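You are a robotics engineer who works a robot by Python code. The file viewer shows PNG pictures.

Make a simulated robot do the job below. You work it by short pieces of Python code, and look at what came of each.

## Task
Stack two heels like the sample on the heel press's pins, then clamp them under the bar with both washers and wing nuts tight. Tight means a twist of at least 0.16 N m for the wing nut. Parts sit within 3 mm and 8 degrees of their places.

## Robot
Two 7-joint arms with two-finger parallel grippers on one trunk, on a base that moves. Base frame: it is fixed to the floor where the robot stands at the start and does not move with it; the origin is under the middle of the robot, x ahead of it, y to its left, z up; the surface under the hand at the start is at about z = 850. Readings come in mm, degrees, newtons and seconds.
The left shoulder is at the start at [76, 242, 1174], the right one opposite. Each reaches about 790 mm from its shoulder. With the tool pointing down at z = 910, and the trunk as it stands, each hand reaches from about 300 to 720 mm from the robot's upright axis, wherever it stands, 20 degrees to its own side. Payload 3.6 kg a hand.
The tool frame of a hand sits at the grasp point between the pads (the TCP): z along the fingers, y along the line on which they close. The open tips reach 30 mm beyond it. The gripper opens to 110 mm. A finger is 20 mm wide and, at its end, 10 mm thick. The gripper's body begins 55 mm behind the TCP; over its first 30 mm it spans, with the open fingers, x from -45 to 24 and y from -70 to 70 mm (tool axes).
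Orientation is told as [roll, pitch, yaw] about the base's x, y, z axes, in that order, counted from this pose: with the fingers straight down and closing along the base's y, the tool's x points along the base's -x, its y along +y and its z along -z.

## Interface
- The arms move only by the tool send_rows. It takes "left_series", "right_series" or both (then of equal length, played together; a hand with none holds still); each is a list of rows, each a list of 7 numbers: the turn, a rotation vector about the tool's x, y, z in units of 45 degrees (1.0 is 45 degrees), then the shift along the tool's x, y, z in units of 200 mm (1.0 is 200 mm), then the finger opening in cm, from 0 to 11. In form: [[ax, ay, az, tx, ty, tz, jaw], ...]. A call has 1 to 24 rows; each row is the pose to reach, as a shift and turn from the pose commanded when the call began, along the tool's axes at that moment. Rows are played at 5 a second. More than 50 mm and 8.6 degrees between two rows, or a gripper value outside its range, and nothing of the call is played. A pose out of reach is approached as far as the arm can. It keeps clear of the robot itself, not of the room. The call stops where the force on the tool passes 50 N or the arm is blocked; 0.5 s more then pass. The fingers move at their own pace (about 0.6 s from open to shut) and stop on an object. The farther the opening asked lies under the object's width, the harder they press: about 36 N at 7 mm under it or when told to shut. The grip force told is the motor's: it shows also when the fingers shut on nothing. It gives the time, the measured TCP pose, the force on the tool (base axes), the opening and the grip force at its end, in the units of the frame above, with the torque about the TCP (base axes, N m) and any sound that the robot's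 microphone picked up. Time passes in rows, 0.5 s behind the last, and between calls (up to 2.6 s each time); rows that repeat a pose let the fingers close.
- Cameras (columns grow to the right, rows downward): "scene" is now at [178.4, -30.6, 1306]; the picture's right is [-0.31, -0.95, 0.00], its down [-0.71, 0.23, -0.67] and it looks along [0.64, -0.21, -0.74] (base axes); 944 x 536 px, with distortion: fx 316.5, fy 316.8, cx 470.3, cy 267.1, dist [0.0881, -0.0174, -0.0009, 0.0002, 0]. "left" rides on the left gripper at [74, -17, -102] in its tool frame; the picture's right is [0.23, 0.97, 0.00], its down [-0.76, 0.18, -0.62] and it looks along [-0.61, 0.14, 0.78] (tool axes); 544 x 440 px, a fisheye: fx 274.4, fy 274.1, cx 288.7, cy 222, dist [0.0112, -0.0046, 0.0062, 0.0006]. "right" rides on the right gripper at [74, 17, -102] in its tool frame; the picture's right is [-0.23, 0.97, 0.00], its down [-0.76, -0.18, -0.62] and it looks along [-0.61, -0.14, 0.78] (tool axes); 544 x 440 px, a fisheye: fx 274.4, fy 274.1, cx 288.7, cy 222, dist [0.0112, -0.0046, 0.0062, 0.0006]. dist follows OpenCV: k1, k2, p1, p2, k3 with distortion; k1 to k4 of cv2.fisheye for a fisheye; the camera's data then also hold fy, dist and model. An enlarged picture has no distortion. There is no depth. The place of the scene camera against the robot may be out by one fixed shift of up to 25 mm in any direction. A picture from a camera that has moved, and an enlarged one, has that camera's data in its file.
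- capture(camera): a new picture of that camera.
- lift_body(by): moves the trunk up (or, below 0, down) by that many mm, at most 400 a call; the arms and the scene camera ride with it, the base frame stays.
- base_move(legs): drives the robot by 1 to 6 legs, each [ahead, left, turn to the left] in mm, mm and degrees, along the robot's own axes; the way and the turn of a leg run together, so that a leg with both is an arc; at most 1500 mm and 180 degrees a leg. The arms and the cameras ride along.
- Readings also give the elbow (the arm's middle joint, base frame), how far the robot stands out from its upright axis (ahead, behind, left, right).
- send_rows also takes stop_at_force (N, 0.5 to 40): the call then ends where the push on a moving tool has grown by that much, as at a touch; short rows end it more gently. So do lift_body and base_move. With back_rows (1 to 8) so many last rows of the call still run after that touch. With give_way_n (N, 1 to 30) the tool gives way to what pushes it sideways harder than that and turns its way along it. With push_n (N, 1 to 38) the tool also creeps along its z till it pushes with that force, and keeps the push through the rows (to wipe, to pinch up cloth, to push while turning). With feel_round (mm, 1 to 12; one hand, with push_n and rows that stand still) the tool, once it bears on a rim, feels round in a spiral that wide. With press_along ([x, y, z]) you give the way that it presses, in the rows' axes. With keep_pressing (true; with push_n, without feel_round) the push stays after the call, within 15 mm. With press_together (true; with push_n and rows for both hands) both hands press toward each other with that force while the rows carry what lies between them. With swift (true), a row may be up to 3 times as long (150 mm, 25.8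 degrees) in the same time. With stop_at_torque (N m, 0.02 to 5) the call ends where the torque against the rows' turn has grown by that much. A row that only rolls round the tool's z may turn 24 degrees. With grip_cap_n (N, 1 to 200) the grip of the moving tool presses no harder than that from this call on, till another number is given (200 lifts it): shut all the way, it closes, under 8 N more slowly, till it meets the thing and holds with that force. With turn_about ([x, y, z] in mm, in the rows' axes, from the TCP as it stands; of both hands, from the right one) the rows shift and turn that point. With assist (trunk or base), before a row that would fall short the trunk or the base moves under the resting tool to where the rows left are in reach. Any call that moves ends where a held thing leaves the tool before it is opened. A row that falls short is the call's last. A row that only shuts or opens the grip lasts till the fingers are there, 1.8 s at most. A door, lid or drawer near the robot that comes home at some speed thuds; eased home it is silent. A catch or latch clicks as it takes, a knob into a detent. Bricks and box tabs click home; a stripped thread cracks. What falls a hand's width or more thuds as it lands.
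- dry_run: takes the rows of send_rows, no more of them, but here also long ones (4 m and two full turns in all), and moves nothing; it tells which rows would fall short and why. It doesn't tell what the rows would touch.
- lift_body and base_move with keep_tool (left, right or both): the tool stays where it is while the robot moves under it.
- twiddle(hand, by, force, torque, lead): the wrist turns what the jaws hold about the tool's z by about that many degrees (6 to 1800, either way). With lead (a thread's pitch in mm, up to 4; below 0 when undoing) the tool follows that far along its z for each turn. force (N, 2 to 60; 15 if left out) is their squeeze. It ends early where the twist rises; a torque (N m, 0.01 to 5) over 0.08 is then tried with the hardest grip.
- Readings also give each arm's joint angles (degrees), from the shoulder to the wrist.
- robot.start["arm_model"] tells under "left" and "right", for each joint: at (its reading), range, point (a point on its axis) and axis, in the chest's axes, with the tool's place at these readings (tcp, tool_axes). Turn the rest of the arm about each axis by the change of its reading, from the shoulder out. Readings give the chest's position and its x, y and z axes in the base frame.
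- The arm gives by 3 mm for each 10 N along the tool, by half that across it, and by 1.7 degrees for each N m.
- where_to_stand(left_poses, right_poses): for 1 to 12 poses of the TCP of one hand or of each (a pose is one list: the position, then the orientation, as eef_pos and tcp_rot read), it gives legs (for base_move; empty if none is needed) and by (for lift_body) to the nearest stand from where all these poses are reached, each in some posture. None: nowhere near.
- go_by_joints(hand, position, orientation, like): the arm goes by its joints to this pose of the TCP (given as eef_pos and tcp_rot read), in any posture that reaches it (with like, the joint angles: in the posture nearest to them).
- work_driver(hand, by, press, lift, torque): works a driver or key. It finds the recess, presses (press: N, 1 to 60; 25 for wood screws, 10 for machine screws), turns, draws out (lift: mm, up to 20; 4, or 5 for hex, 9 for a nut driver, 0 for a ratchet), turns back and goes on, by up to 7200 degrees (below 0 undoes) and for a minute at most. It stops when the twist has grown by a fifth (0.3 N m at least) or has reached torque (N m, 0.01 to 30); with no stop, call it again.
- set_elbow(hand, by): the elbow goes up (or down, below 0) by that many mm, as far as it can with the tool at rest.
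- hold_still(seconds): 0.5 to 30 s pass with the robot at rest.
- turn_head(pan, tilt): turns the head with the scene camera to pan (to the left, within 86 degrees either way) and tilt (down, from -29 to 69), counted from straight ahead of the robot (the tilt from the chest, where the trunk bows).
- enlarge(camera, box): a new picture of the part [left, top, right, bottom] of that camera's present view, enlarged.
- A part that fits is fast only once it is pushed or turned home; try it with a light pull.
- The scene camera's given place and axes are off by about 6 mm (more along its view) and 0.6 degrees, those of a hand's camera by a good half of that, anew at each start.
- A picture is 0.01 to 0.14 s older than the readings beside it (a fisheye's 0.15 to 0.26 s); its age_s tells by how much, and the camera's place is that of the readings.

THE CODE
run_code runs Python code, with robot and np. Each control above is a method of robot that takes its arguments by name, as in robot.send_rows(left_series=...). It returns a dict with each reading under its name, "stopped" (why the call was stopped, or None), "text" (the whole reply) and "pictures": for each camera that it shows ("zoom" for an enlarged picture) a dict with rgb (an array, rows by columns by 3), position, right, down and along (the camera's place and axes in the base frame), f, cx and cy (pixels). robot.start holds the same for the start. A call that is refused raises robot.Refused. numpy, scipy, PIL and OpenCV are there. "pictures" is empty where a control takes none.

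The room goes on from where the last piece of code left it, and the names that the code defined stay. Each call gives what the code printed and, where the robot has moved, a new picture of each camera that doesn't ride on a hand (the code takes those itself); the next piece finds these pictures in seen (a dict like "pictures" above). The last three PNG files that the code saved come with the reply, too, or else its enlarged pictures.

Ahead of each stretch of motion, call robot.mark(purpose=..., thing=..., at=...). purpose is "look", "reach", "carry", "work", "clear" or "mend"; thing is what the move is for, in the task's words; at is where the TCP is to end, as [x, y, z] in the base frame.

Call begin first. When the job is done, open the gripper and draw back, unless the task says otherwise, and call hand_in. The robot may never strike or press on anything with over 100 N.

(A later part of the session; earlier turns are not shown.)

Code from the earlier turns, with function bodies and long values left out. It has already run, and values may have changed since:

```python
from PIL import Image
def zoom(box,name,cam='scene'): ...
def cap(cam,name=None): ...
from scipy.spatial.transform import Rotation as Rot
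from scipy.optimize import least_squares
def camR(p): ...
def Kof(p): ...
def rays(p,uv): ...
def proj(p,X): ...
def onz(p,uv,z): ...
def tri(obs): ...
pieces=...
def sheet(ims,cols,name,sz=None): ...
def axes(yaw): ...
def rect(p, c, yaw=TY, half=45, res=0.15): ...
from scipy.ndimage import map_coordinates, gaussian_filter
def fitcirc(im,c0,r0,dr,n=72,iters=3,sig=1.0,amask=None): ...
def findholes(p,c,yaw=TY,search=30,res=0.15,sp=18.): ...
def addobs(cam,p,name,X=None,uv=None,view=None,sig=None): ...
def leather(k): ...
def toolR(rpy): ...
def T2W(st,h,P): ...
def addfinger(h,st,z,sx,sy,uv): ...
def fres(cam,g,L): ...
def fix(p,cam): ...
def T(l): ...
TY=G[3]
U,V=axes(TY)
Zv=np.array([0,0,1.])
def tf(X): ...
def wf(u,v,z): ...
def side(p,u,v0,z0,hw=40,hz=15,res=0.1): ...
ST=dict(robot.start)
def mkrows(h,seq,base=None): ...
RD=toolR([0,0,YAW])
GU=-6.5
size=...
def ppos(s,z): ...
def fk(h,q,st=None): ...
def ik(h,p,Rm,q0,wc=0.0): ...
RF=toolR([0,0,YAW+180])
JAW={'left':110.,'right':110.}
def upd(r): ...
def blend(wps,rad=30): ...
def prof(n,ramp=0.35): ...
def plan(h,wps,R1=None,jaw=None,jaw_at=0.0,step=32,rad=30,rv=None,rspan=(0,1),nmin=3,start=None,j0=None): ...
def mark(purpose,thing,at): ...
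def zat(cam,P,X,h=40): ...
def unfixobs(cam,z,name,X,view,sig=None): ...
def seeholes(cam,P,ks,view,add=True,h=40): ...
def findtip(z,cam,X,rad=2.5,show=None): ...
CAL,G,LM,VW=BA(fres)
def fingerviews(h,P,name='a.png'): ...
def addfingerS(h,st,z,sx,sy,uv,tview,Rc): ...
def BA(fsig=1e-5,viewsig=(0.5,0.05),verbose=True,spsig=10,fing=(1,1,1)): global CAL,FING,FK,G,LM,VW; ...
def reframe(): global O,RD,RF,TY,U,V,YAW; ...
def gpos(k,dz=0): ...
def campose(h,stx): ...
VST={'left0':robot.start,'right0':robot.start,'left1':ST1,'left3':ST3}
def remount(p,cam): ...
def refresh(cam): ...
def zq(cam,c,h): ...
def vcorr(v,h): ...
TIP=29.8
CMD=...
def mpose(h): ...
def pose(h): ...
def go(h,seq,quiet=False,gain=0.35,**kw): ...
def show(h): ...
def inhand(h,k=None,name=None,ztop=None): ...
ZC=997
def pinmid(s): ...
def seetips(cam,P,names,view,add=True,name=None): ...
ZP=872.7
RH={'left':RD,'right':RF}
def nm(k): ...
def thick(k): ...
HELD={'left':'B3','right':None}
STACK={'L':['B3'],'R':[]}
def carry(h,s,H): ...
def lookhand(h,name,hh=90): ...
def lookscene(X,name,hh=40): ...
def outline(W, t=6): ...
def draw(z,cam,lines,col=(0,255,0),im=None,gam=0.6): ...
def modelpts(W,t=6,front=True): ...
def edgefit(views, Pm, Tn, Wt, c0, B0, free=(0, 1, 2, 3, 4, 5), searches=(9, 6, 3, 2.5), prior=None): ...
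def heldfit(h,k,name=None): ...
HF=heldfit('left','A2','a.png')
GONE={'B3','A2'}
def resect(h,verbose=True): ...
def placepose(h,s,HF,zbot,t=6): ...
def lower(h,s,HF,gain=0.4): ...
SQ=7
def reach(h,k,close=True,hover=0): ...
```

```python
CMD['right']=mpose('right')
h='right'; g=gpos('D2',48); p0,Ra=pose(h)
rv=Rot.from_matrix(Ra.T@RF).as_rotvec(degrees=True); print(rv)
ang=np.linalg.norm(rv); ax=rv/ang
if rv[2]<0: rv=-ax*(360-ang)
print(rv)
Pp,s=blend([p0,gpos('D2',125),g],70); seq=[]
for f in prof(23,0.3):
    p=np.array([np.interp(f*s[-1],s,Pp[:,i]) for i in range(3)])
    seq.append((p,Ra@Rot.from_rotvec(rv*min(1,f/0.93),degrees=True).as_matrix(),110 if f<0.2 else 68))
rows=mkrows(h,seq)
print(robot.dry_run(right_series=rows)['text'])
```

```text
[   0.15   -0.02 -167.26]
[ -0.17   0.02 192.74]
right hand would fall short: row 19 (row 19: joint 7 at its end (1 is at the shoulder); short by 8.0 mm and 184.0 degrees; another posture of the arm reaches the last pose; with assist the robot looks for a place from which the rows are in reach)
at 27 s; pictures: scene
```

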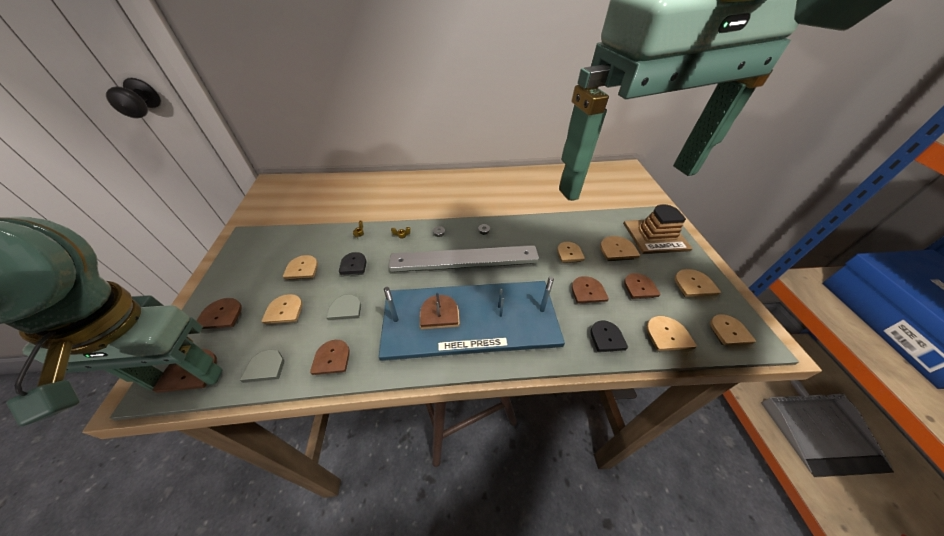

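```python
def mkrows(h,seq,base=None):
    p0,Ra=base or pose(h); rows=[]; prev=np.zeros(3)
    for p,Rm,j in seq:
        rv=Rot.from_matrix(Ra.T@Rm).as_rotvec(degrees=True); a=np.linalg.norm(rv)
        if a>1e-6:
            rv=min([rv/a*(a+360*m) for m in(-1,0,1)],key=lambda x:np.linalg.norm(x-prev))
        prev=rv; t=Ra.T@(np.array(p)-p0)/200
        rows.append([*map(float,rv/45),*map(float,t),float(j)/10])
    return rows
txt=robot.dry_run(right_series=mkrows(h,seq))['text']; print(txt)
if 'every row' in txt:
    mark('reach','largest tan lift for the right heel',gpos('D2'))
    r=go('right',seq,swift=True,gain=0.2); print(ST['right_joint angles'])
    P=refresh('right'); Image.fromarray(P['rgb']).save('a.png'); VST['right1']=dict(ST)
    seeholes('right',P,['D2','D1','E1','E2','E3','F2','F3','F1'],'right1',add=False,h=35)
```

```text
every row is in reach
right t 32.6 tf [ 117.28 -288.56  942.  ] rot [0.0, -0.1, 167.3] w 68.4 gf 0.1 F [-0.4, 0.3, -0.5] M [0.01, 0.0, -0.04] stop None
   read-cmd [-1.04  1.26 -1.42] [-0.    0.1   0.04]
[82.6, 63.4, -74.8, 85.1, -132.4, 109.3, -1.7]
D2 0.84 [-1.25  0.69] [-1.18  0.69] [2.52, 2.52] True
D1 0.92 [-1.06  0.21] [-1.    0.22] [2.51, 2.5] True
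E1 0.26 [ 1.35 -0.21] [1.05 0.36] [2.36, 2.09] False
E2 0.93 [-0.96  0.59] [-0.92  0.57] [2.49, 2.49] True
E3 0.11 [-0.91  0.9 ] [-1.52  1.58] [2.48, 2.74] False
F2 0.13 [-4.94  1.91] [-5.47  1.59] [2.75, 2.94] False
F3 0.06 [ 5.63 -1.02] [ 5.3  -1.65] [2.62, 2.62] False
F1 0.09 [ 1.56 -5.59] [ 2.33 -5.66] [2.82, 2.27] False
at 33 s; pictures: scene, a.png
```

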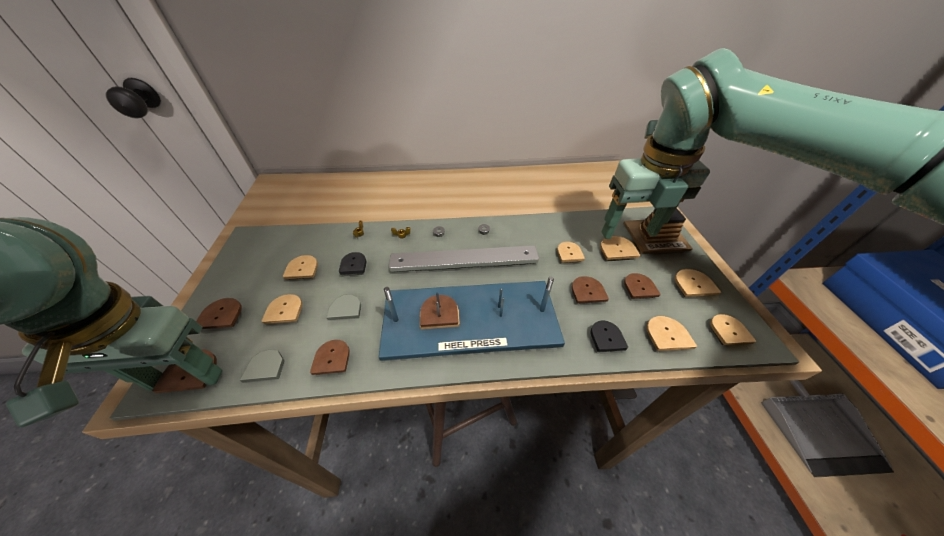

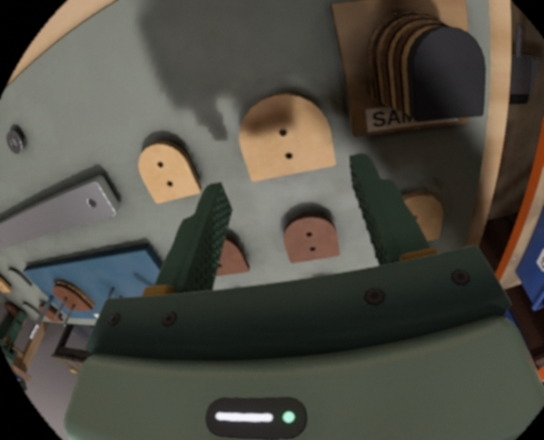

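```python
seeholes('right',P,['D2','D1','E2'],'right1',add=True,h=35)
z=zq('right',(420,72),70); Image.fromarray((255*(z['rgb']/255.)**0.6).astype(np.uint8)).save('b.png')
z0=G[0]; BA(viewsig=(0.5,0.07),spsig=0.1); reframe(); RH={'left':RD,'right':RF}; ZP+=G[0]-z0
for v in VW:
    if v in VST: print(v,vcorr(v,v[:-1]))
tp=mpose('right')[0]+campose('right',ST)[1]@VW['right1'][:3]; print(tf(tp),tf(CMD['right'][0]))
CMD['right']=((tp+CMD['right'][0])/2,CMD['right'][1])
g=gpos('D2'); seq=plan('right',[g],RF,step=16)+[(g,RF,68),(g,RF,60-SQ)]
r=go('right',seq,gain=0.1); HELD['right']='D2'; GONE.add('D2')
HFR=heldfit('right','D2','a.png')
```

```text
D2 0.84 [-1.25  0.69] [-1.18  0.69] [2.51, 2.52] True
D1 0.92 [-1.06  0.22] [-1.    0.22] [2.51, 2.5] True
E2 0.93 [-0.96  0.59] [-0.93  0.56] [2.49, 2.49] True
cost 58.2
scene [ 3.31 -2.99 23.55  0.09 -0.12 -0.39] +- [0.57 0.8  0.88 0.06 0.06 0.06]
left [-1.48  1.87 -6.94  0.15 -0.06  0.3 ] +- [0.2  0.62 0.87 0.06 0.06 0.05]
right [ 1.07 -2.4   2.92 -0.19  0.03 -0.21] +- [0.25 0.63 0.85 0.08 0.07 0.06]
k% [ 0.  0. -0.] [0. 0. 0.] finger [-0.2   1.01 -0.2 ] [0.09 0.14 0.94]
zl,zb,sp,yaw [872.85 874.81  16.99 -12.77] [1.04 1.05 0.03]
left0 21 rms 0.060 max 0.13 [ 0.17  0.22  0.16 -0.02 -0.   -0.07]
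left1 12 rms 0.033 max 0.06 [-0.03 -0.39  0.03 -0.03  0.01  0.02]
left3 10 rms 0.031 max 0.05 [ 0.16  0.45 -0.31 -0.   -0.02  0.06]
left5 10 rms 0.031 max 0.05 [ 0.02 -0.02 -0.5   0.05  0.03  0.06]
right0 30 rms 0.070 max 0.21 [-0.14 -0.61  0.71  0.01  0.03 -0.01]
right1 6 rms 0.042 max 0.06 [ 0.09 -0.09 -0.45  0.01 -0.02 -0.03]
scene0 38 rms 0.075 max 0.23 [ 0.11 -0.04  0.04  0.02 -0.01  0.02]
finger res [0.19 0.47 0.25 0.08 0.26 0.16 0.08 0.42 0.06 0.08 0.59 0.21 0.34 0.52 0.26 0.17 0.16]
left0 (array([0.17, 0.27, 0.01]), array([-0.03, -0.04,  0.05]))
left1 (array([-0.27, -0.1 , -0.26]), array([ 0.02, -0.02, -0.01]))
left3 (array([0.12, 0.2 , 0.52]), array([ 0.02,  0.01, -0.06]))
left5 (array([-0.32, -0.06,  0.38]), array([ 0.04,  0.06, -0.03]))
right0 (array([-0.04, -0.14, -0.93]), array([0.02, 0.01, 0.03]))
right1 (array([ 0.32, -0.17,  0.3 ]), array([ 0.03, -0.02,  0.01]))
[ 118.09 -288.8   942.3 ] [ 118.6  -289.64  943.14]
right t 34.6 tf [ 118.15 -288.04  896.8 ] rot [0.0, -0.2, 167.3] w 58.9 gf 28.2 F [0.0, -0.9, -0.4] M [0.0, 0.02, 0.0] stop None
   read-cmd [0.09 1.36 1.15] [-0.    0.2   0.07]
held D2 centre in tool [ 7.18  0.1  22.2 ] roll,pitch,yaw [-0.17 -0.06 -0.04] res [0.18 0.39]
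at 35 s; pictures: scene, b.png, a.png
```

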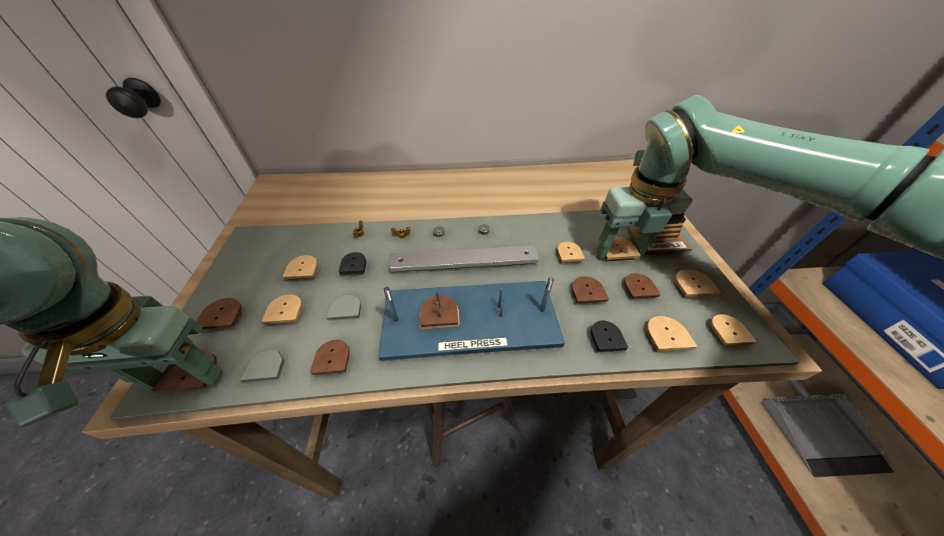

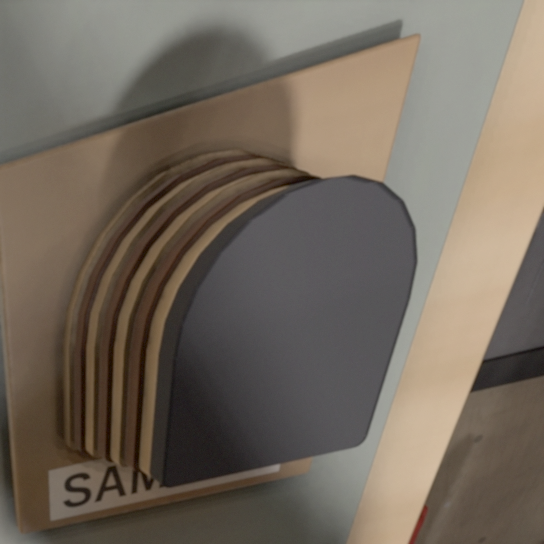

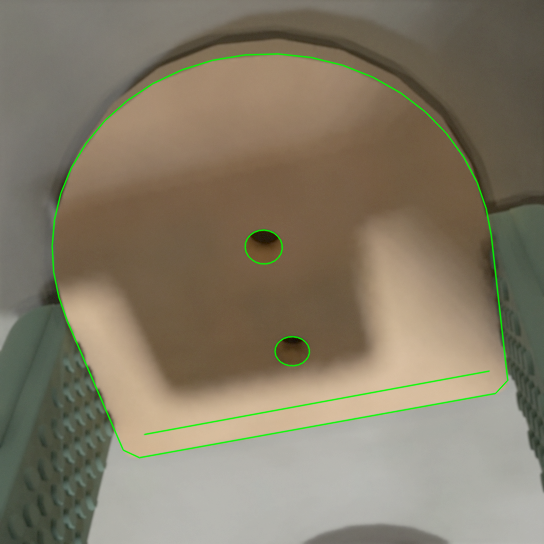

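```python
def carry(h,s,HF,name=None):
    k=HELD[h]; t=thick(k); ZT=pinmid(s)[2]
    p1,R1_=placepose(h,s,HF,ZT+5,t)
    mark('carry',nm(k)+' onto the %s pins'%('left' if s=='L' else 'right'),placepose(h,s,HF,ZP+6*len(STACK[s])+1,t)[0])
    p0=pose(h)[0]; far=abs(tf(p0)[1])>260
    seq=plan(h,[[*p0[:2],ZC-(22 if far else 0)],[*p1[:2],ZC+3],p1],R1_,step=38,rad=[42 if far else 32,32])
    r=go(h,seq,gain=0.0)
    assert not r['stopped']
    return heldfit(h,k,name)
HFR=carry('right','R',HFR,'a.png')
tp=resect('right')
Image.fromarray(refresh('right')['rgb']).save('b.png')
```

```text
right t 37.7 tf [ -7.15 -50.15 952.1 ] rot [0.0, -0.2, 167.3] w 58.9 gf 28.3 F [-0.5, -0.3, -0.4] M [0.0, 0.01, 0.01] stop None
   read-cmd [-0.05 -2.21 -0.65] [-0.17  0.14  0.03]
held D2 centre in tool [ 7.15  0.07 22.33] roll,pitch,yaw [-0.24 -0.02 -0.18] res [0.22 0.6 ]
resect ['E1f', 'E1n', 'F1f', 'F1n', 'pLn', 'pLf', 'sR_'] true-read [-1.52  0.91  0.23] true-cmd [-1.57 -1.3  -0.42] rms 0.13
at 38 s; pictures: scene, a.png, b.png
```

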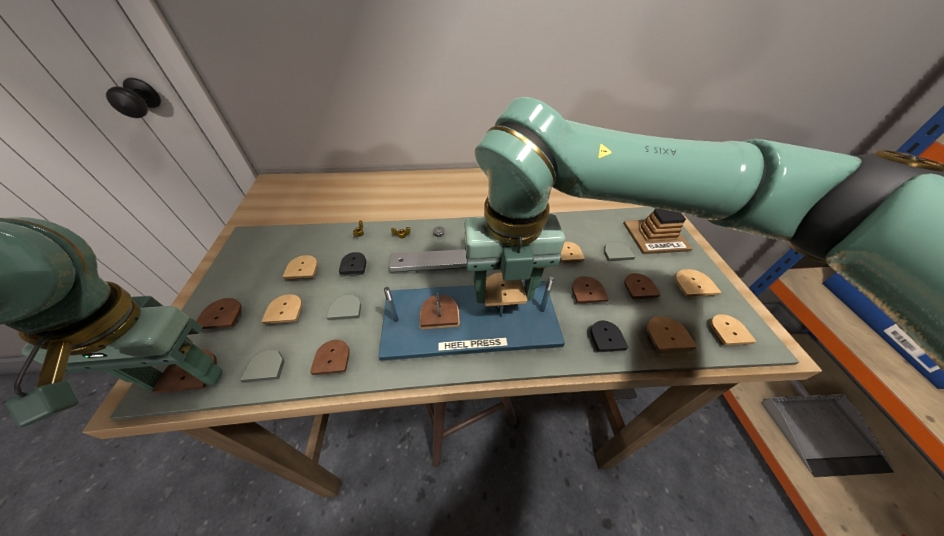

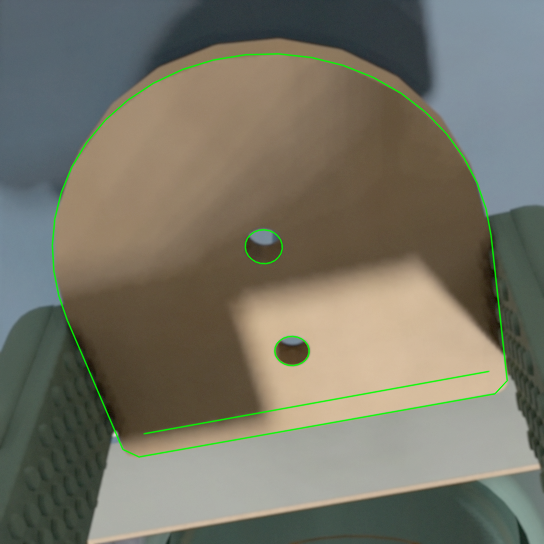

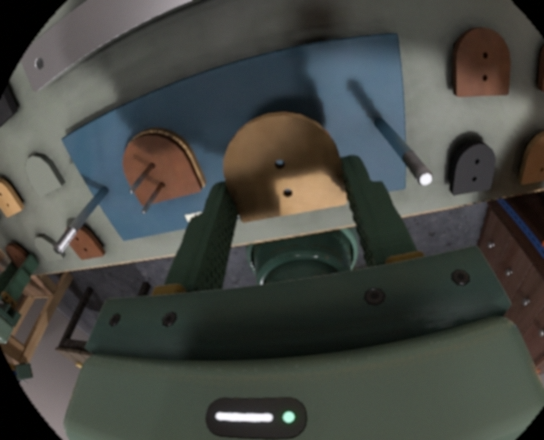

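```python
h='right'; CMD[h]=(CMD[h][0]+0.8*(tp-CMD[h][0]),CMD[h][1])
pa,Ra=placepose(h,'R',HFR,pinmid('R')[2]+2)
r=go(h,[(pa,Ra,JAW[h])]*2,gain=0)
tp=resect(h)
```

```text
right t 38.2 tf [ -5.34 -48.2  949.8 ] rot [0.0, -0.2, 167.3] w 58.9 gf 28.0 F [-0.1, 0.1, 0.3] M [0.02, 0.0, 0.01] stop None
   read-cmd [ 1.75 -0.19 -0.08] [-0.24  0.18 -0.11]
resect ['E1f', 'E1n', 'F1f', 'F1n', 'pLn', 'pLf', 'sR_'] true-read [-1.16  0.49  1.  ] true-cmd [0.59 0.3  0.92] rms 0.18
at 38 s; pictures: scene, 230_zoom.png, 231_zoom.png, 232_zoom.png
```

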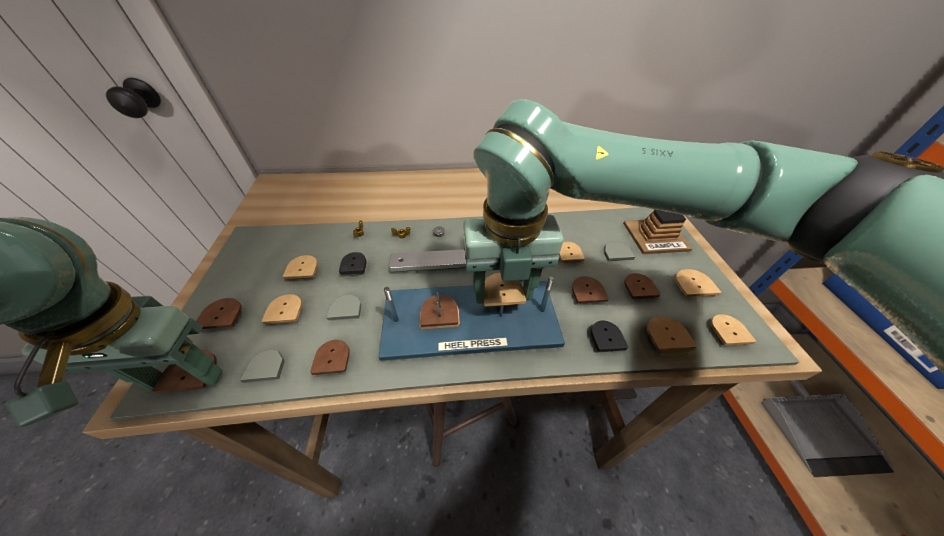

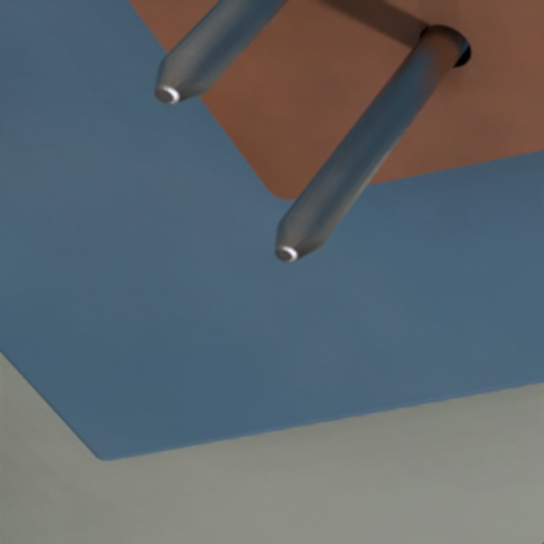

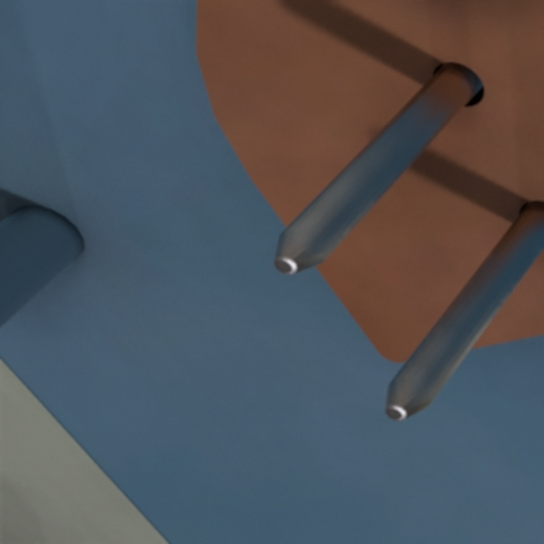

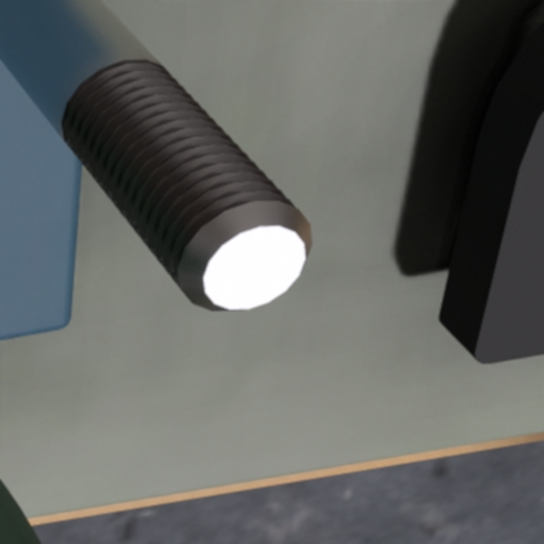

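```python
def lower(h,s,HF,gain=0.55,tp=None):
    k=HELD[h]; t=thick(k); ZT=pinmid(s)[2]
    if tp is None: tp=resect(h)
    d=tp-CMD[h][0]; CMD[h]=(CMD[h][0]+np.array([gain,gain,0.3])*d,CMD[h][1])
    zs=ZP+6*len(STACK[s])
    pa,Ra=placepose(h,s,HF,ZT+1.5,t); pb,_=placepose(h,s,HF,zs,t)
    low=min((Ra@[x,0,TIP])[2] for x in(-10,10))
    pb[2]=max(pb[2],zs-low)+0.2
    n=int(np.ceil((pa[2]-pb[2])/5)); j=JAW[h]
    turn=np.degrees(Rot.from_matrix(Ra@CMD[h][1].T).magnitude())
    seq=[(pa,Ra,j)]*(2 if turn>1.5 else 1)+[(pa+(pb-pa)*f,Ra,j) for f in np.linspace(0,1,n+1)[1:]]
    r=go(h,seq,stop_at_force=10,gain=0.0)
    if not r['stopped']: STACK[s].append(k)
    return r
r=lower('right','R',HFR,tp=tp)
lookhand('right','a.png',70); z=lookscene(pinmid('R')-[0,0,30],'b.png',30)
```

```text
right t 40.8 tf [ -5.75 -47.27 902.5 ] rot [0.0, -0.2, 167.3] w 58.9 gf 28.7 F [0.3, -0.6, -0.2] M [-0.04, 0.0, -0.01] stop None
   read-cmd [ 1.33  0.75 -0.44] [-0.24  0.18 -0.11]
at 41 s; pictures: scene, a.png, b.png
```

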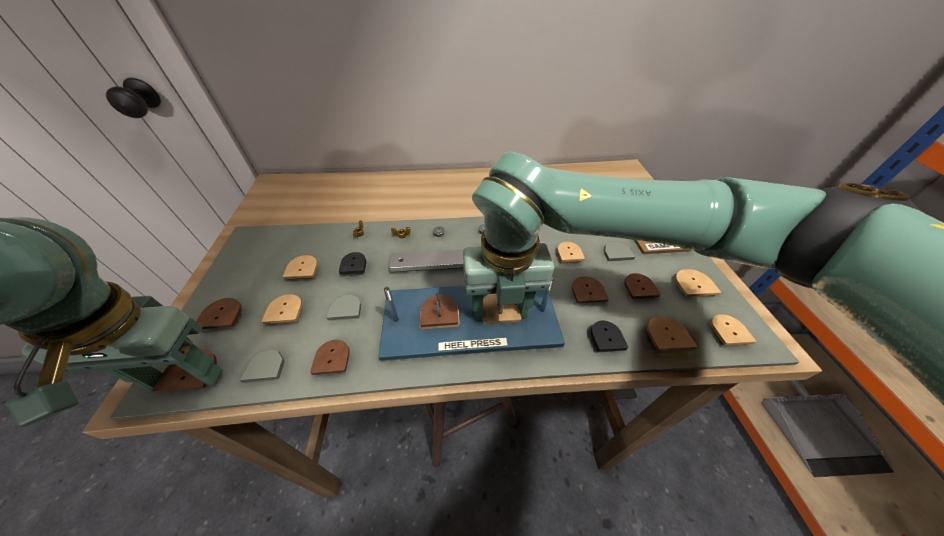

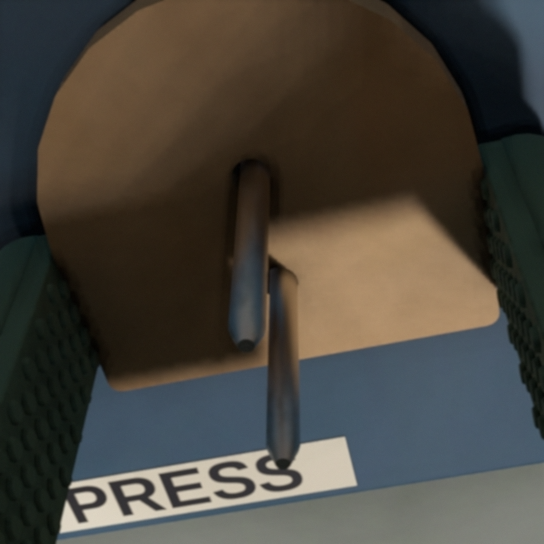

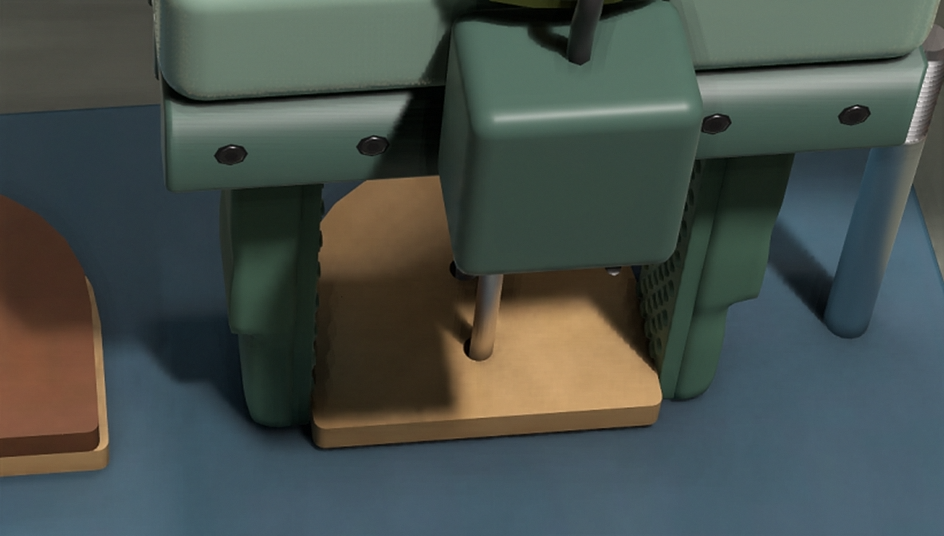

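```python
_go=go
def go(h,seq,check=True,**kw):
    if check:
        txt=robot.dry_run(**{h+'_series':mkrows(h,seq)})['text']
        assert 'every row' in txt, txt
    return _go(h,seq,**kw)
r=reach('right','F2'); HFR=heldfit('right','F2')
assert abs(ST['right_width']-53)<2 and not r['stopped']
HFR=carry('right','L',HFR,'a.png')
tp=resect('right')
z=lookscene(pinmid('R')-[0,0,30],'b.png',50)
```

```text
right t 44.8 tf [ -62.27 -290.08  895.1 ] rot [-0.1, -0.2, 167.4] w 52.9 gf 28.3 F [-0.3, -0.7, 1.0] M [0.0, 0.0, -0.01] stop None
   read-cmd [ 0.64 -0.18 -0.55] [0.1  0.2  0.17]
held F2 centre in tool [ 6.41  0.12 27.38] roll,pitch,yaw [ 0.63 -0.42 -0.26] res [0.   0.23]
right t 48.5 tf [ -7.01  50.06 957.5 ] rot [0.6, -0.1, 167.5] w 52.9 gf 28.3 F [1.0, 0.4, -0.3] M [0.0, 0.01, -0.04] stop None
   read-cmd [-0.74  1.69 -0.57] [ 0.03 -0.33  0.01]
held F2 centre in tool [ 6.06  0.07 22.16] roll,pitch,yaw [-0.01  0.39 -0.13] res [0.23 0.52]
resect ['A3f', 'A3n', 'B2f', 'B2n', 'pRn', 'pRf', 'sL_'] true-read [-0.12 -0.11 -0.35] true-cmd [-0.86  1.58 -0.92] rms 0.22
at 48 s; pictures: scene, a.png, b.png
```

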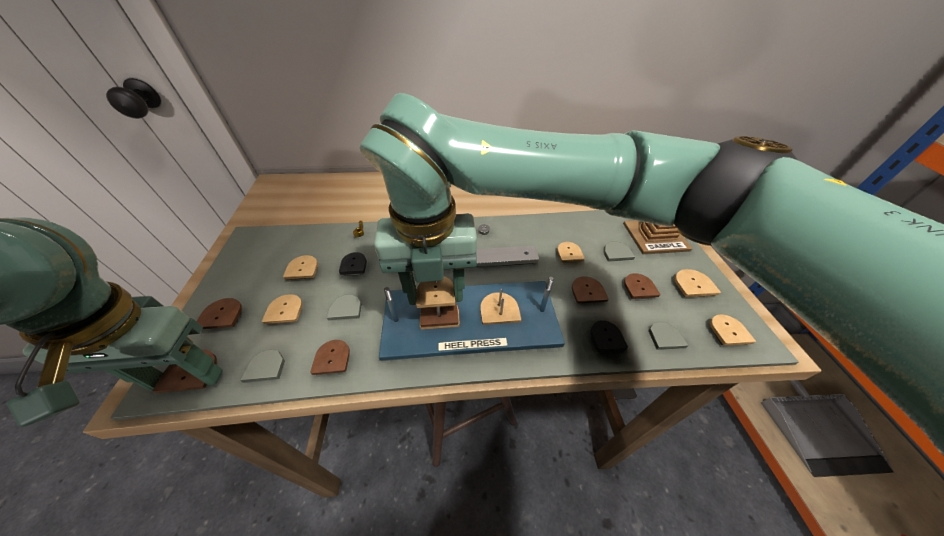

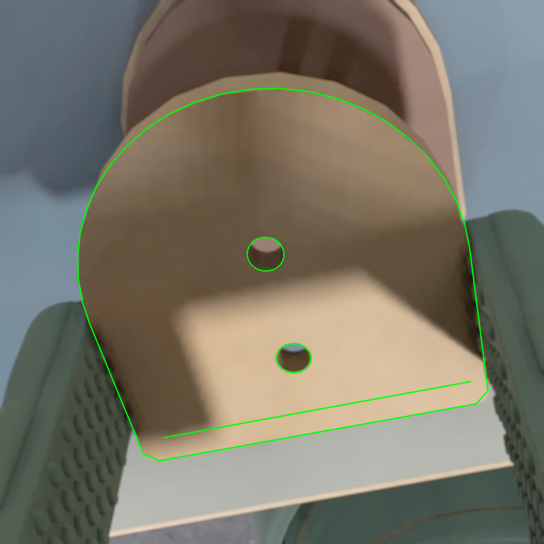

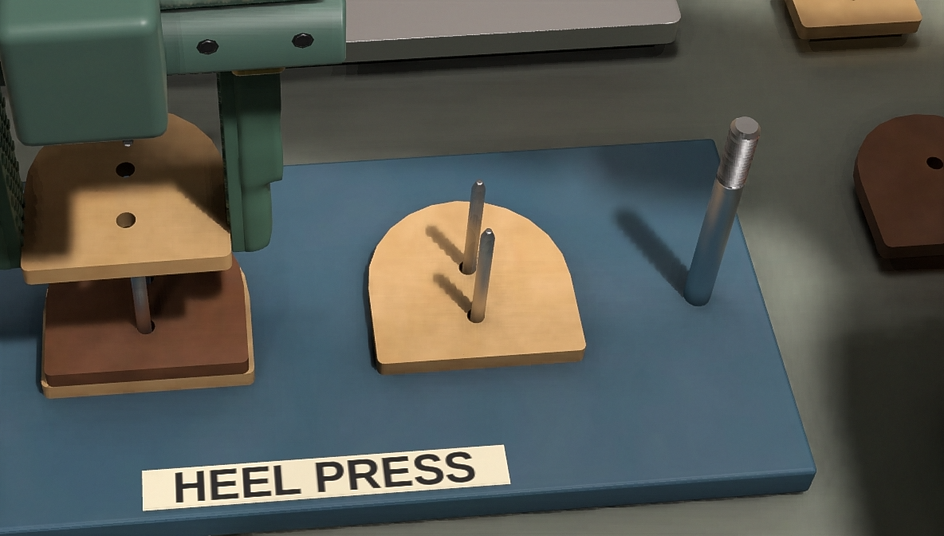

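```python
r=lower('right','L',HFR,gain=0.75,tp=tp)
lookhand('right','a.png',70); z=lookscene(pinmid('L')-[0,0,25],'b.png',30)
```

```text
right t 50.6 tf [ -5.85  48.58 915.2 ] rot [0.1, 0.4, 167.4] w 52.9 gf 28.2 F [-1.2, 1.6, 1.0] M [0.03, 0.04, 0.02] stop None
   read-cmd [0.41 0.56 0.2 ] [-0.11 -0.01  0.04]
at 51 s; pictures: scene, a.png, b.png
```

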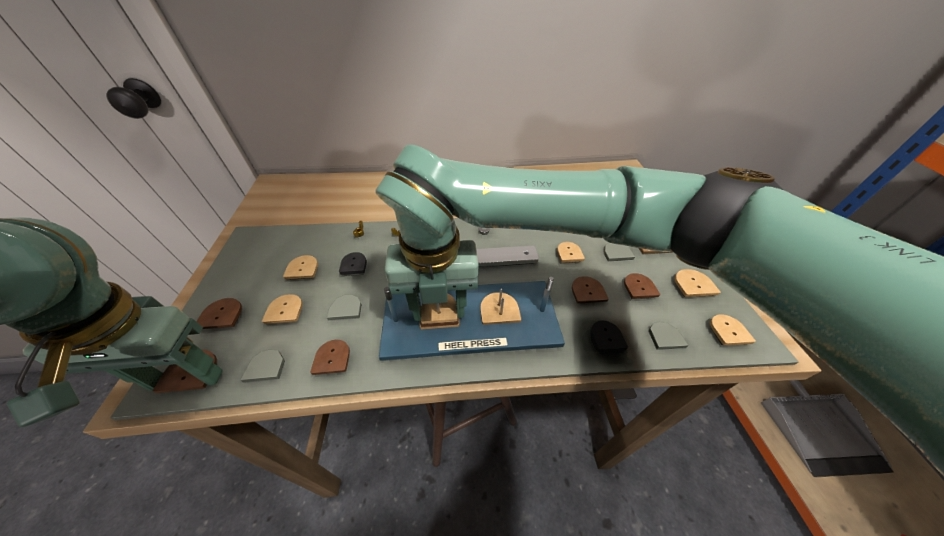

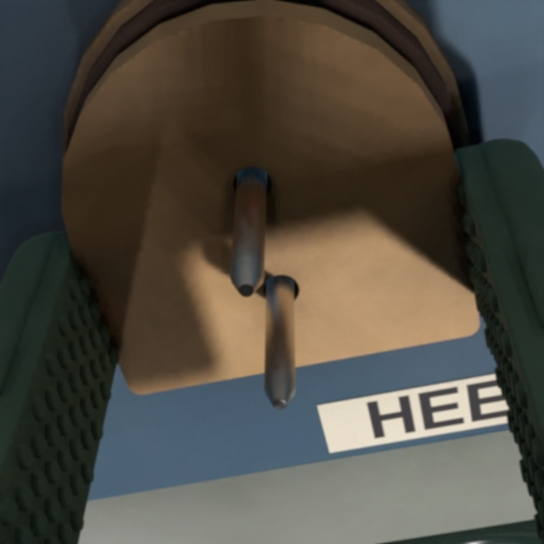

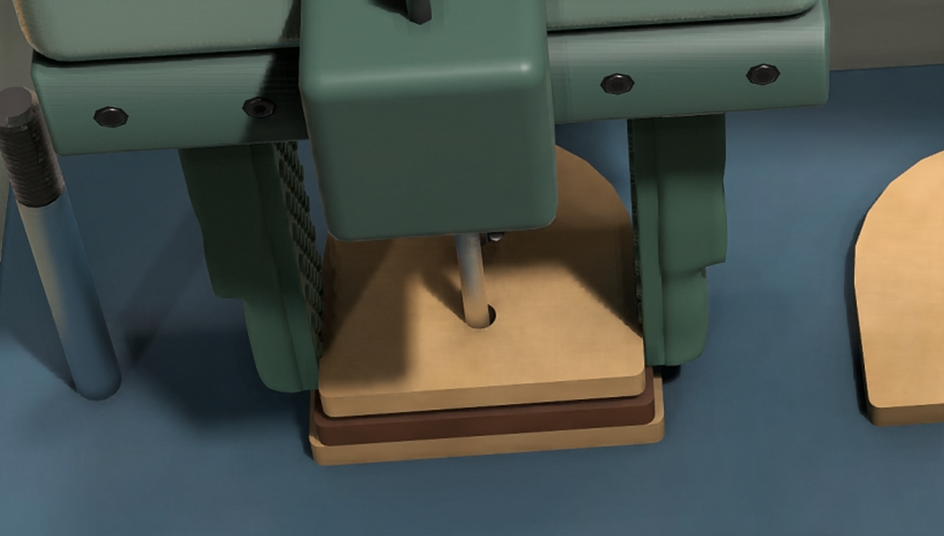

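```python
def edgescore(zf,Pm,Tn,c,B):
    f=np.stack([gaussian_filter(np.log(zf['rgb'][...,i].astype(float)+15),1.0) for i in range(3)],-1)
    uv=proj(zf,c+Pm@B); t=proj(zf,c+(Pm+0.1*Tn)@B)-uv; t/=np.linalg.norm(t,axis=1)[:,None]; n=np.c_[-t[:,1],t[:,0]]
    v=[np.stack([map_coordinates(f[...,i],[(uv+s*n)[:,1],(uv+s*n)[:,0]],order=1,mode='nearest') for i in range(3)],-1) for s in(-1,1)]
    return np.mean(np.sqrt(np.minimum(np.linalg.norm(v[1]-v[0],axis=1),0.3)))
def heldfit(h,k,name=None,level=False):
    P=refresh(h); sg=1 if h=='left' else -1; t=thick(k); p,Rm=mpose(h)
    c=p+Rm@[sg*GU,0,TIP-1.3-t]; z=zat(h,P,c+(Rm@[-sg,0,0])*2,70); zf=fix(z,h)
    hs,sc=findholes(zf,c,yaw=TY,search=5,sp=17); c=(hs[0][0]+hs[1][0])/2
    B0=np.array([Rm@[-sg,0,0],Rm@[0,sg,0],Rm@[0,0,-1]]); best=None; M=modelpts(size[k],t,front=(h=='left'))
    for pit,sr in ((0,(5,3,2.5)),(0,(9,6,3,2.5)))+(() if level else ((3,(6,4,2.5)),(6,(6,4,2.5)),(-3,(6,4,2.5)))):
        B1=Rot.from_rotvec(np.radians([0,pit,0])).as_matrix().T@B0
        o=edgefit([zf],*M,c,B1,prior=[30,1,2,0.5,0.1 if level else 30,1],searches=sr); s=edgescore(zf,M[0],M[1],o[0],o[1])
        if best is None or s>best[0]: best=(s,o)
    c,B,x,e=best[1]
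    ct=Rm.T@(c-p); Bt=B@Rm; ang=Rot.from_matrix(B0@B.T).as_rotvec(degrees=True)
    print('held',k,'centre in tool',ct,'roll,pitch,yaw',ang,'res',e,'score %.2f holes %.2f'%(best[0],sc))
    if name: Image.fromarray(draw(z,h,[c+l@B for l in outline(size[k],t)])).save(name)
    return ct,Bt
r=reach('right','E3'); HFR=heldfit('right','E3',level=True)
assert abs(ST['right_width']-53)<2 and not r['stopped']
HFL=heldfit('left','A1',level=True); show('left')
HFL=carry('left','R',HFL,'a.png')
tp=resect('left')
z=lookscene(pinmid('L')-[0,0,20],'b.png',50)
```

```text
right t 55.7 tf [  29.79 -380.87  895.3 ] rot [0.1, 0.3, 167.4] w 52.9 gf 28.2 F [0.7, 0.3, 1.0] M [-0.01, 0.0, -0.01] stop None
   read-cmd [ 2.78 -0.86 -0.35] [-0.1  -0.3   0.17]
held E3 centre in tool [ 5.37  0.18 27.78] roll,pitch,yaw [0.12 0.01 0.33] res [0.04 0.31] score 0.35 holes 0.46
held A1 centre in tool [-7.73 -0.13 21.9 ] roll,pitch,yaw [-0.12 -0.01 -0.01] res [0.19 0.3 ] score 0.50 holes 0.85
left t 55.7 tf [-63.81 379.76 894.  ] rot [0.0, -0.1, -12.8] w 56.0 gf 28.2 F [0.3, 0.1, 2.0] M [-0.02, 0.01, 0.02] stop None
left t 59.7 tf [ -7.95 -48.9  951.  ] rot [0.0, 0.0, -12.8] w 56.0 gf 28.3 F [0.3, -0.6, 1.2] M [-0.02, -0.05, -0.01] stop None
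   read-cmd [-0.27 -1.   -1.45] [-0.12 -0.01 -0.03]
held A1 centre in tool [-7.85 -0.1  22.09] roll,pitch,yaw [ 0.02 -0.07 -0.05] res [0.15 0.29] score 0.54 holes 0.81
resect ['E1f', 'E1n', 'E2f', 'E2n', 'F1f', 'F1n', 'pLn', 'pLf', 'sR_'] true-read [ 0.2  -0.65  2.51] true-cmd [-0.07 -1.65  1.06] rms 0.33
at 60 s; pictures: scene, a.png, b.png
```

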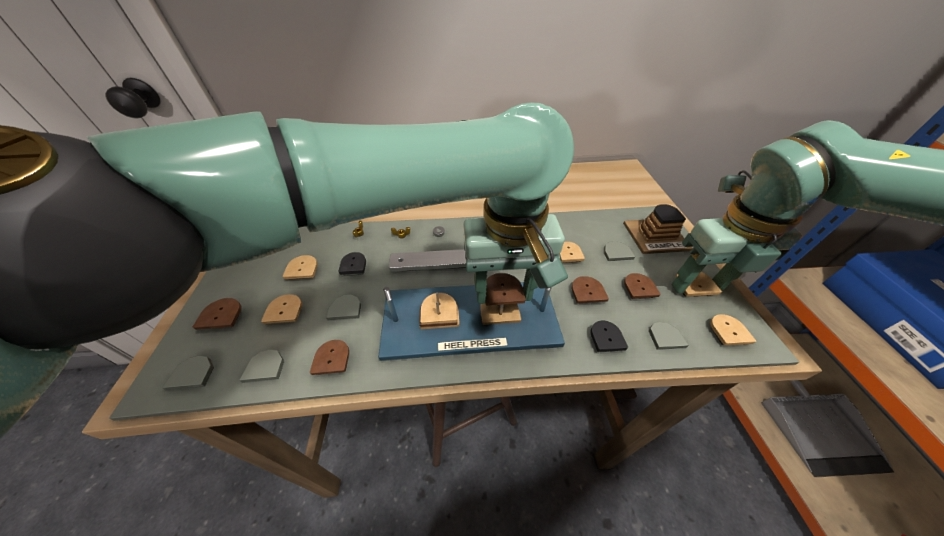

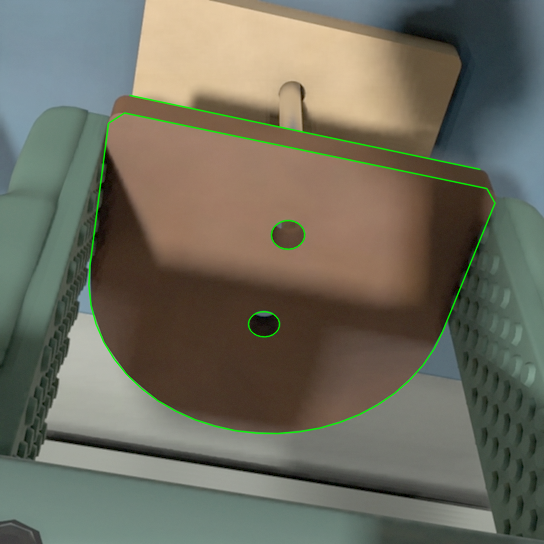

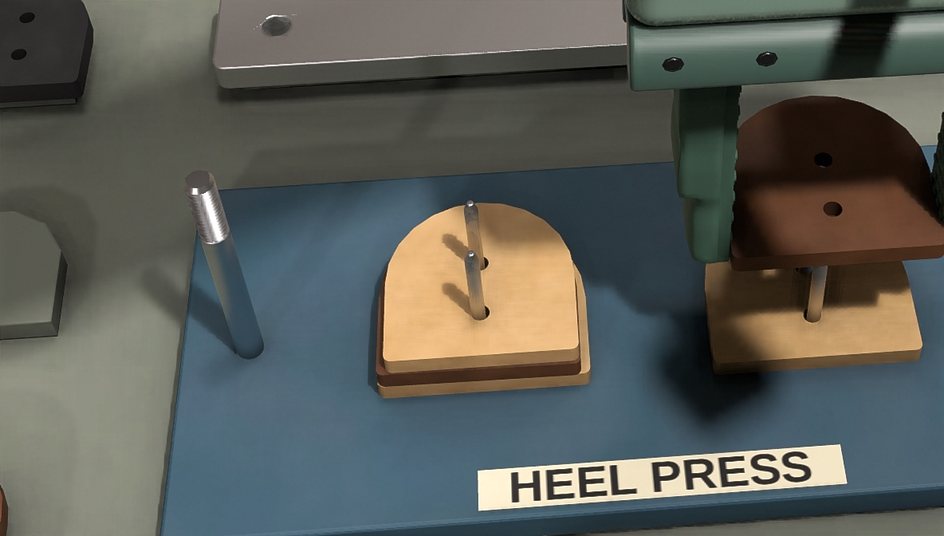

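```python
r=lower('left','R',HFL,gain=0.6,tp=tp)
lookhand('left','a.png',70); 
HFR=heldfit('right','E3','b.png',level=True)
```

```text
left t 62.0 tf [ -6.53 -46.12 908.  ] rot [-0.1, -0.1, -12.9] w 56.0 gf 28.1 F [0.8, -3.3, 4.1] M [-0.07, -0.02, -0.04] stop None
   read-cmd [ 1.24  1.76 -0.95] [-0.08 -0.17 -0.18]
held E3 centre in tool [ 5.24  0.1  28.97] roll,pitch,yaw [ 0.06 -1.53 -0.06] res [0.15 1.26] score 0.34 holes 0.46
at 62 s; pictures: scene, a.png, b.png
```

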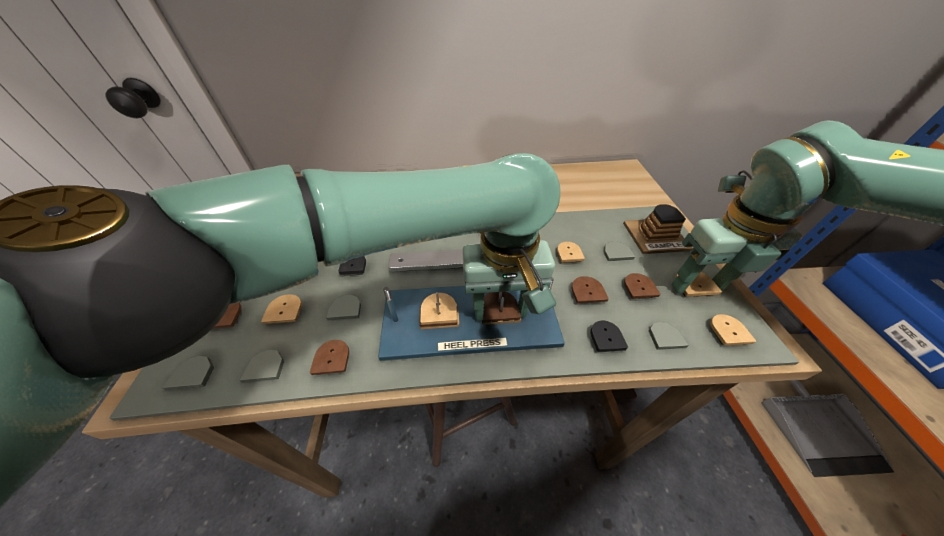

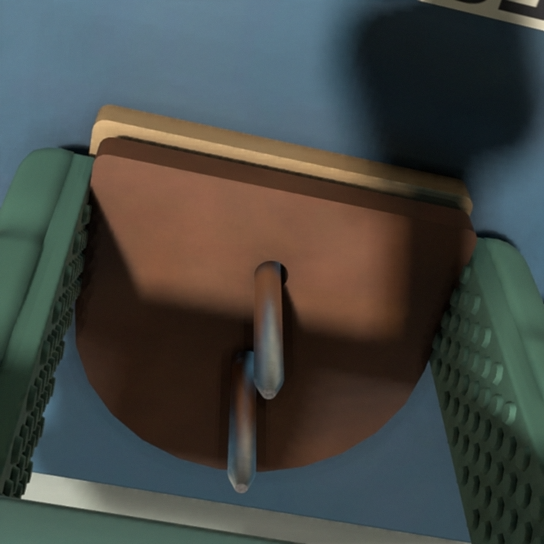

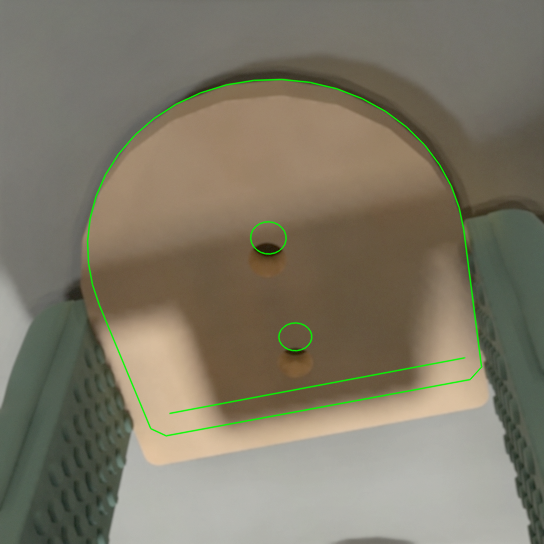

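```python
_mp=modelpts
def modelpts(W,t=6,front=True):
    Pm,Tn,Wt=_mp(W,t,front)
    if not front:
        r=W/2; a=np.radians(np.arange(-30,31,15)); P2=[];T2=[]
        for a0,a1 in zip(a[:-1],a[1:]):
            A=np.array([3.5+r*np.cos(a0),r*np.sin(a0),-t]);B=np.array([3.5+r*np.cos(a1),r*np.sin(a1),-t])
            for f in(.2,.5,.8): P2.append(A+(B-A)*f); T2.append((B-A)/np.linalg.norm(B-A))
        Pm=np.r_[Pm,P2];Tn=np.r_[Tn,T2];Wt=np.r_[Wt,[.6]*len(P2)]
    return Pm,Tn,Wt
def heldfit(h,k,name=None,level=False):
    P=refresh(h); sg=1 if h=='left' else -1; t=thick(k); p,Rm=mpose(h)
    c=p+Rm@[sg*GU,0,TIP-1.5-t]; z=zat(h,P,c+(Rm@[-sg,0,0])*2,70); zf=fix(z,h)
    B0=np.array([Rm@[-sg,0,0],Rm@[0,sg,0],Rm@[0,0,-1]]); best=None; M=modelpts(size[k],t,front=(h=='left'))
    f=np.stack([gaussian_filter(np.log(zf['rgb'][...,i].astype(float)+15),1.3) for i in range(3)],-1)
    uv=proj(zf,c+M[0]@B0); tt=proj(zf,c+(M[0]+0.1*M[1])@B0)-uv; tt/=np.linalg.norm(tt,axis=1)[:,None]; n=np.c_[-tt[:,1],tt[:,0]]
    cand=[]
    for pit in ((0,) if level else (0,2,4,6,-2)):
        B1=Rot.from_rotvec(np.radians([0,pit,0])).as_matrix().T@B0
        for du in np.arange(-4,4.1,0.4):
            for dz in (-3,-1.5,0,1.5):
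                cc=c+du*B0[0]+dz*B0[2]; uv=proj(zf,cc+M[0]@B1)
                v=[f[np.clip((uv+s*n)[:,1].round().astype(int),0,543),np.clip((uv+s*n)[:,0].round().astype(int),0,543)] for s in(-1.6,1.6)]
                cand.append((np.mean(np.sqrt(np.minimum(np.linalg.norm(v[1]-v[0],axis=1),0.3))),cc,B1))
    cand.sort(key=lambda x:-x[0])
    for _,cc,B1 in cand[:5]:
        o=edgefit([zf],*M,cc,B1,prior=[30,1,3,0.5,0.1 if level else 30,1],searches=(5,3,2.5)); s=edgescore(zf,M[0],M[1],o[0],o[1])
        if best is None or s>best[0]: best=(s,o)
    c,B,x,e=best[1]
    ct=Rm.T@(c-p); Bt=B@Rm; ang=Rot.from_matrix(B0@B.T).as_rotvec(degrees=True)
    print('held',k,'centre in tool',ct,'roll,pitch,yaw',ang,'res',e,'score %.2f'%best[0])
    if name: Image.fromarray(draw(z,h,[c+l@B for l in outline(size[k],t)])).save(name)
    return ct,Bt
def learn(h):
    F=np.array(ST[h+'_wrist_force'],float); F[2]=0; m=np.linalg.norm(F)
    if m>1.0:
        d=-F/m*min(1,m/2)*(0.45+0.13*m); CMD[h]=(CMD[h][0]+d,CMD[h][1]); print('learn',d@np.array([U,V,Zv]).T)
learn('left'); CMD['right']=(CMD['right'][0]+0.4*U-0.5*V,CMD['right'][1])
HFR=heldfit('right','E3','c.png',level=True)
def fetch(h,k,s,name='a.png'):
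    r=reach(h,k); HF=heldfit(h,k,level=True)
    assert abs(ST[h+'_width']-(size[k]-1))<1.5 and not r['stopped']
    HF=carry(h,s,HF,name); tp=resect(h); return HF,tp
HFL,tp=fetch('left','B1','L')
z=lookscene(pinmid('R')-[0,0,20],'b.png',50)
```

```text
learn [-0.4  0.8  0. ]
held E3 centre in tool [ 5.39  0.22 21.72] roll,pitch,yaw [0.01 0.   0.07] res [0.19 0.34] score 0.46
left t 67.8 tf [ 27.01 380.35 893.2 ] rot [0.0, 0.0, -12.8] w 49.6 gf 28.4 F [0.2, 0.7, 0.1] M [-0.02, 0.0, -0.01] stop None
   read-cmd [-0.62  0.73 -2.45] [ 0.    0.   -0.03]
held B1 centre in tool [-7.58 -0.14 21.18] roll,pitch,yaw [ 0.1  -0.01 -0.18] res [0.2  0.26] score 0.50
left t 71.4 tf [ -8.11  48.58 950.2 ] rot [0.1, 0.0, -12.8] w 49.6 gf 28.7 F [0.6, 0.6, -0.4] M [-0.02, 0.04, 0.05] stop None
   read-cmd [-0.47  0.45 -1.62] [ 0.2  -0.01 -0.21]
held B1 centre in tool [-7.64 -0.14 21.31] roll,pitch,yaw [ 0.09 -0.03 -0.18] res [0.19 0.29] score 0.53
resect ['A3f', 'A3n', 'D1f', 'D1n', 'pRn', 'pRf', 'sR_'] true-read [-0.14 -0.62  1.03] true-cmd [-0.62 -0.16 -0.6 ] rms 0.16
at 71 s; pictures: scene, c.png, a.png, b.png
```

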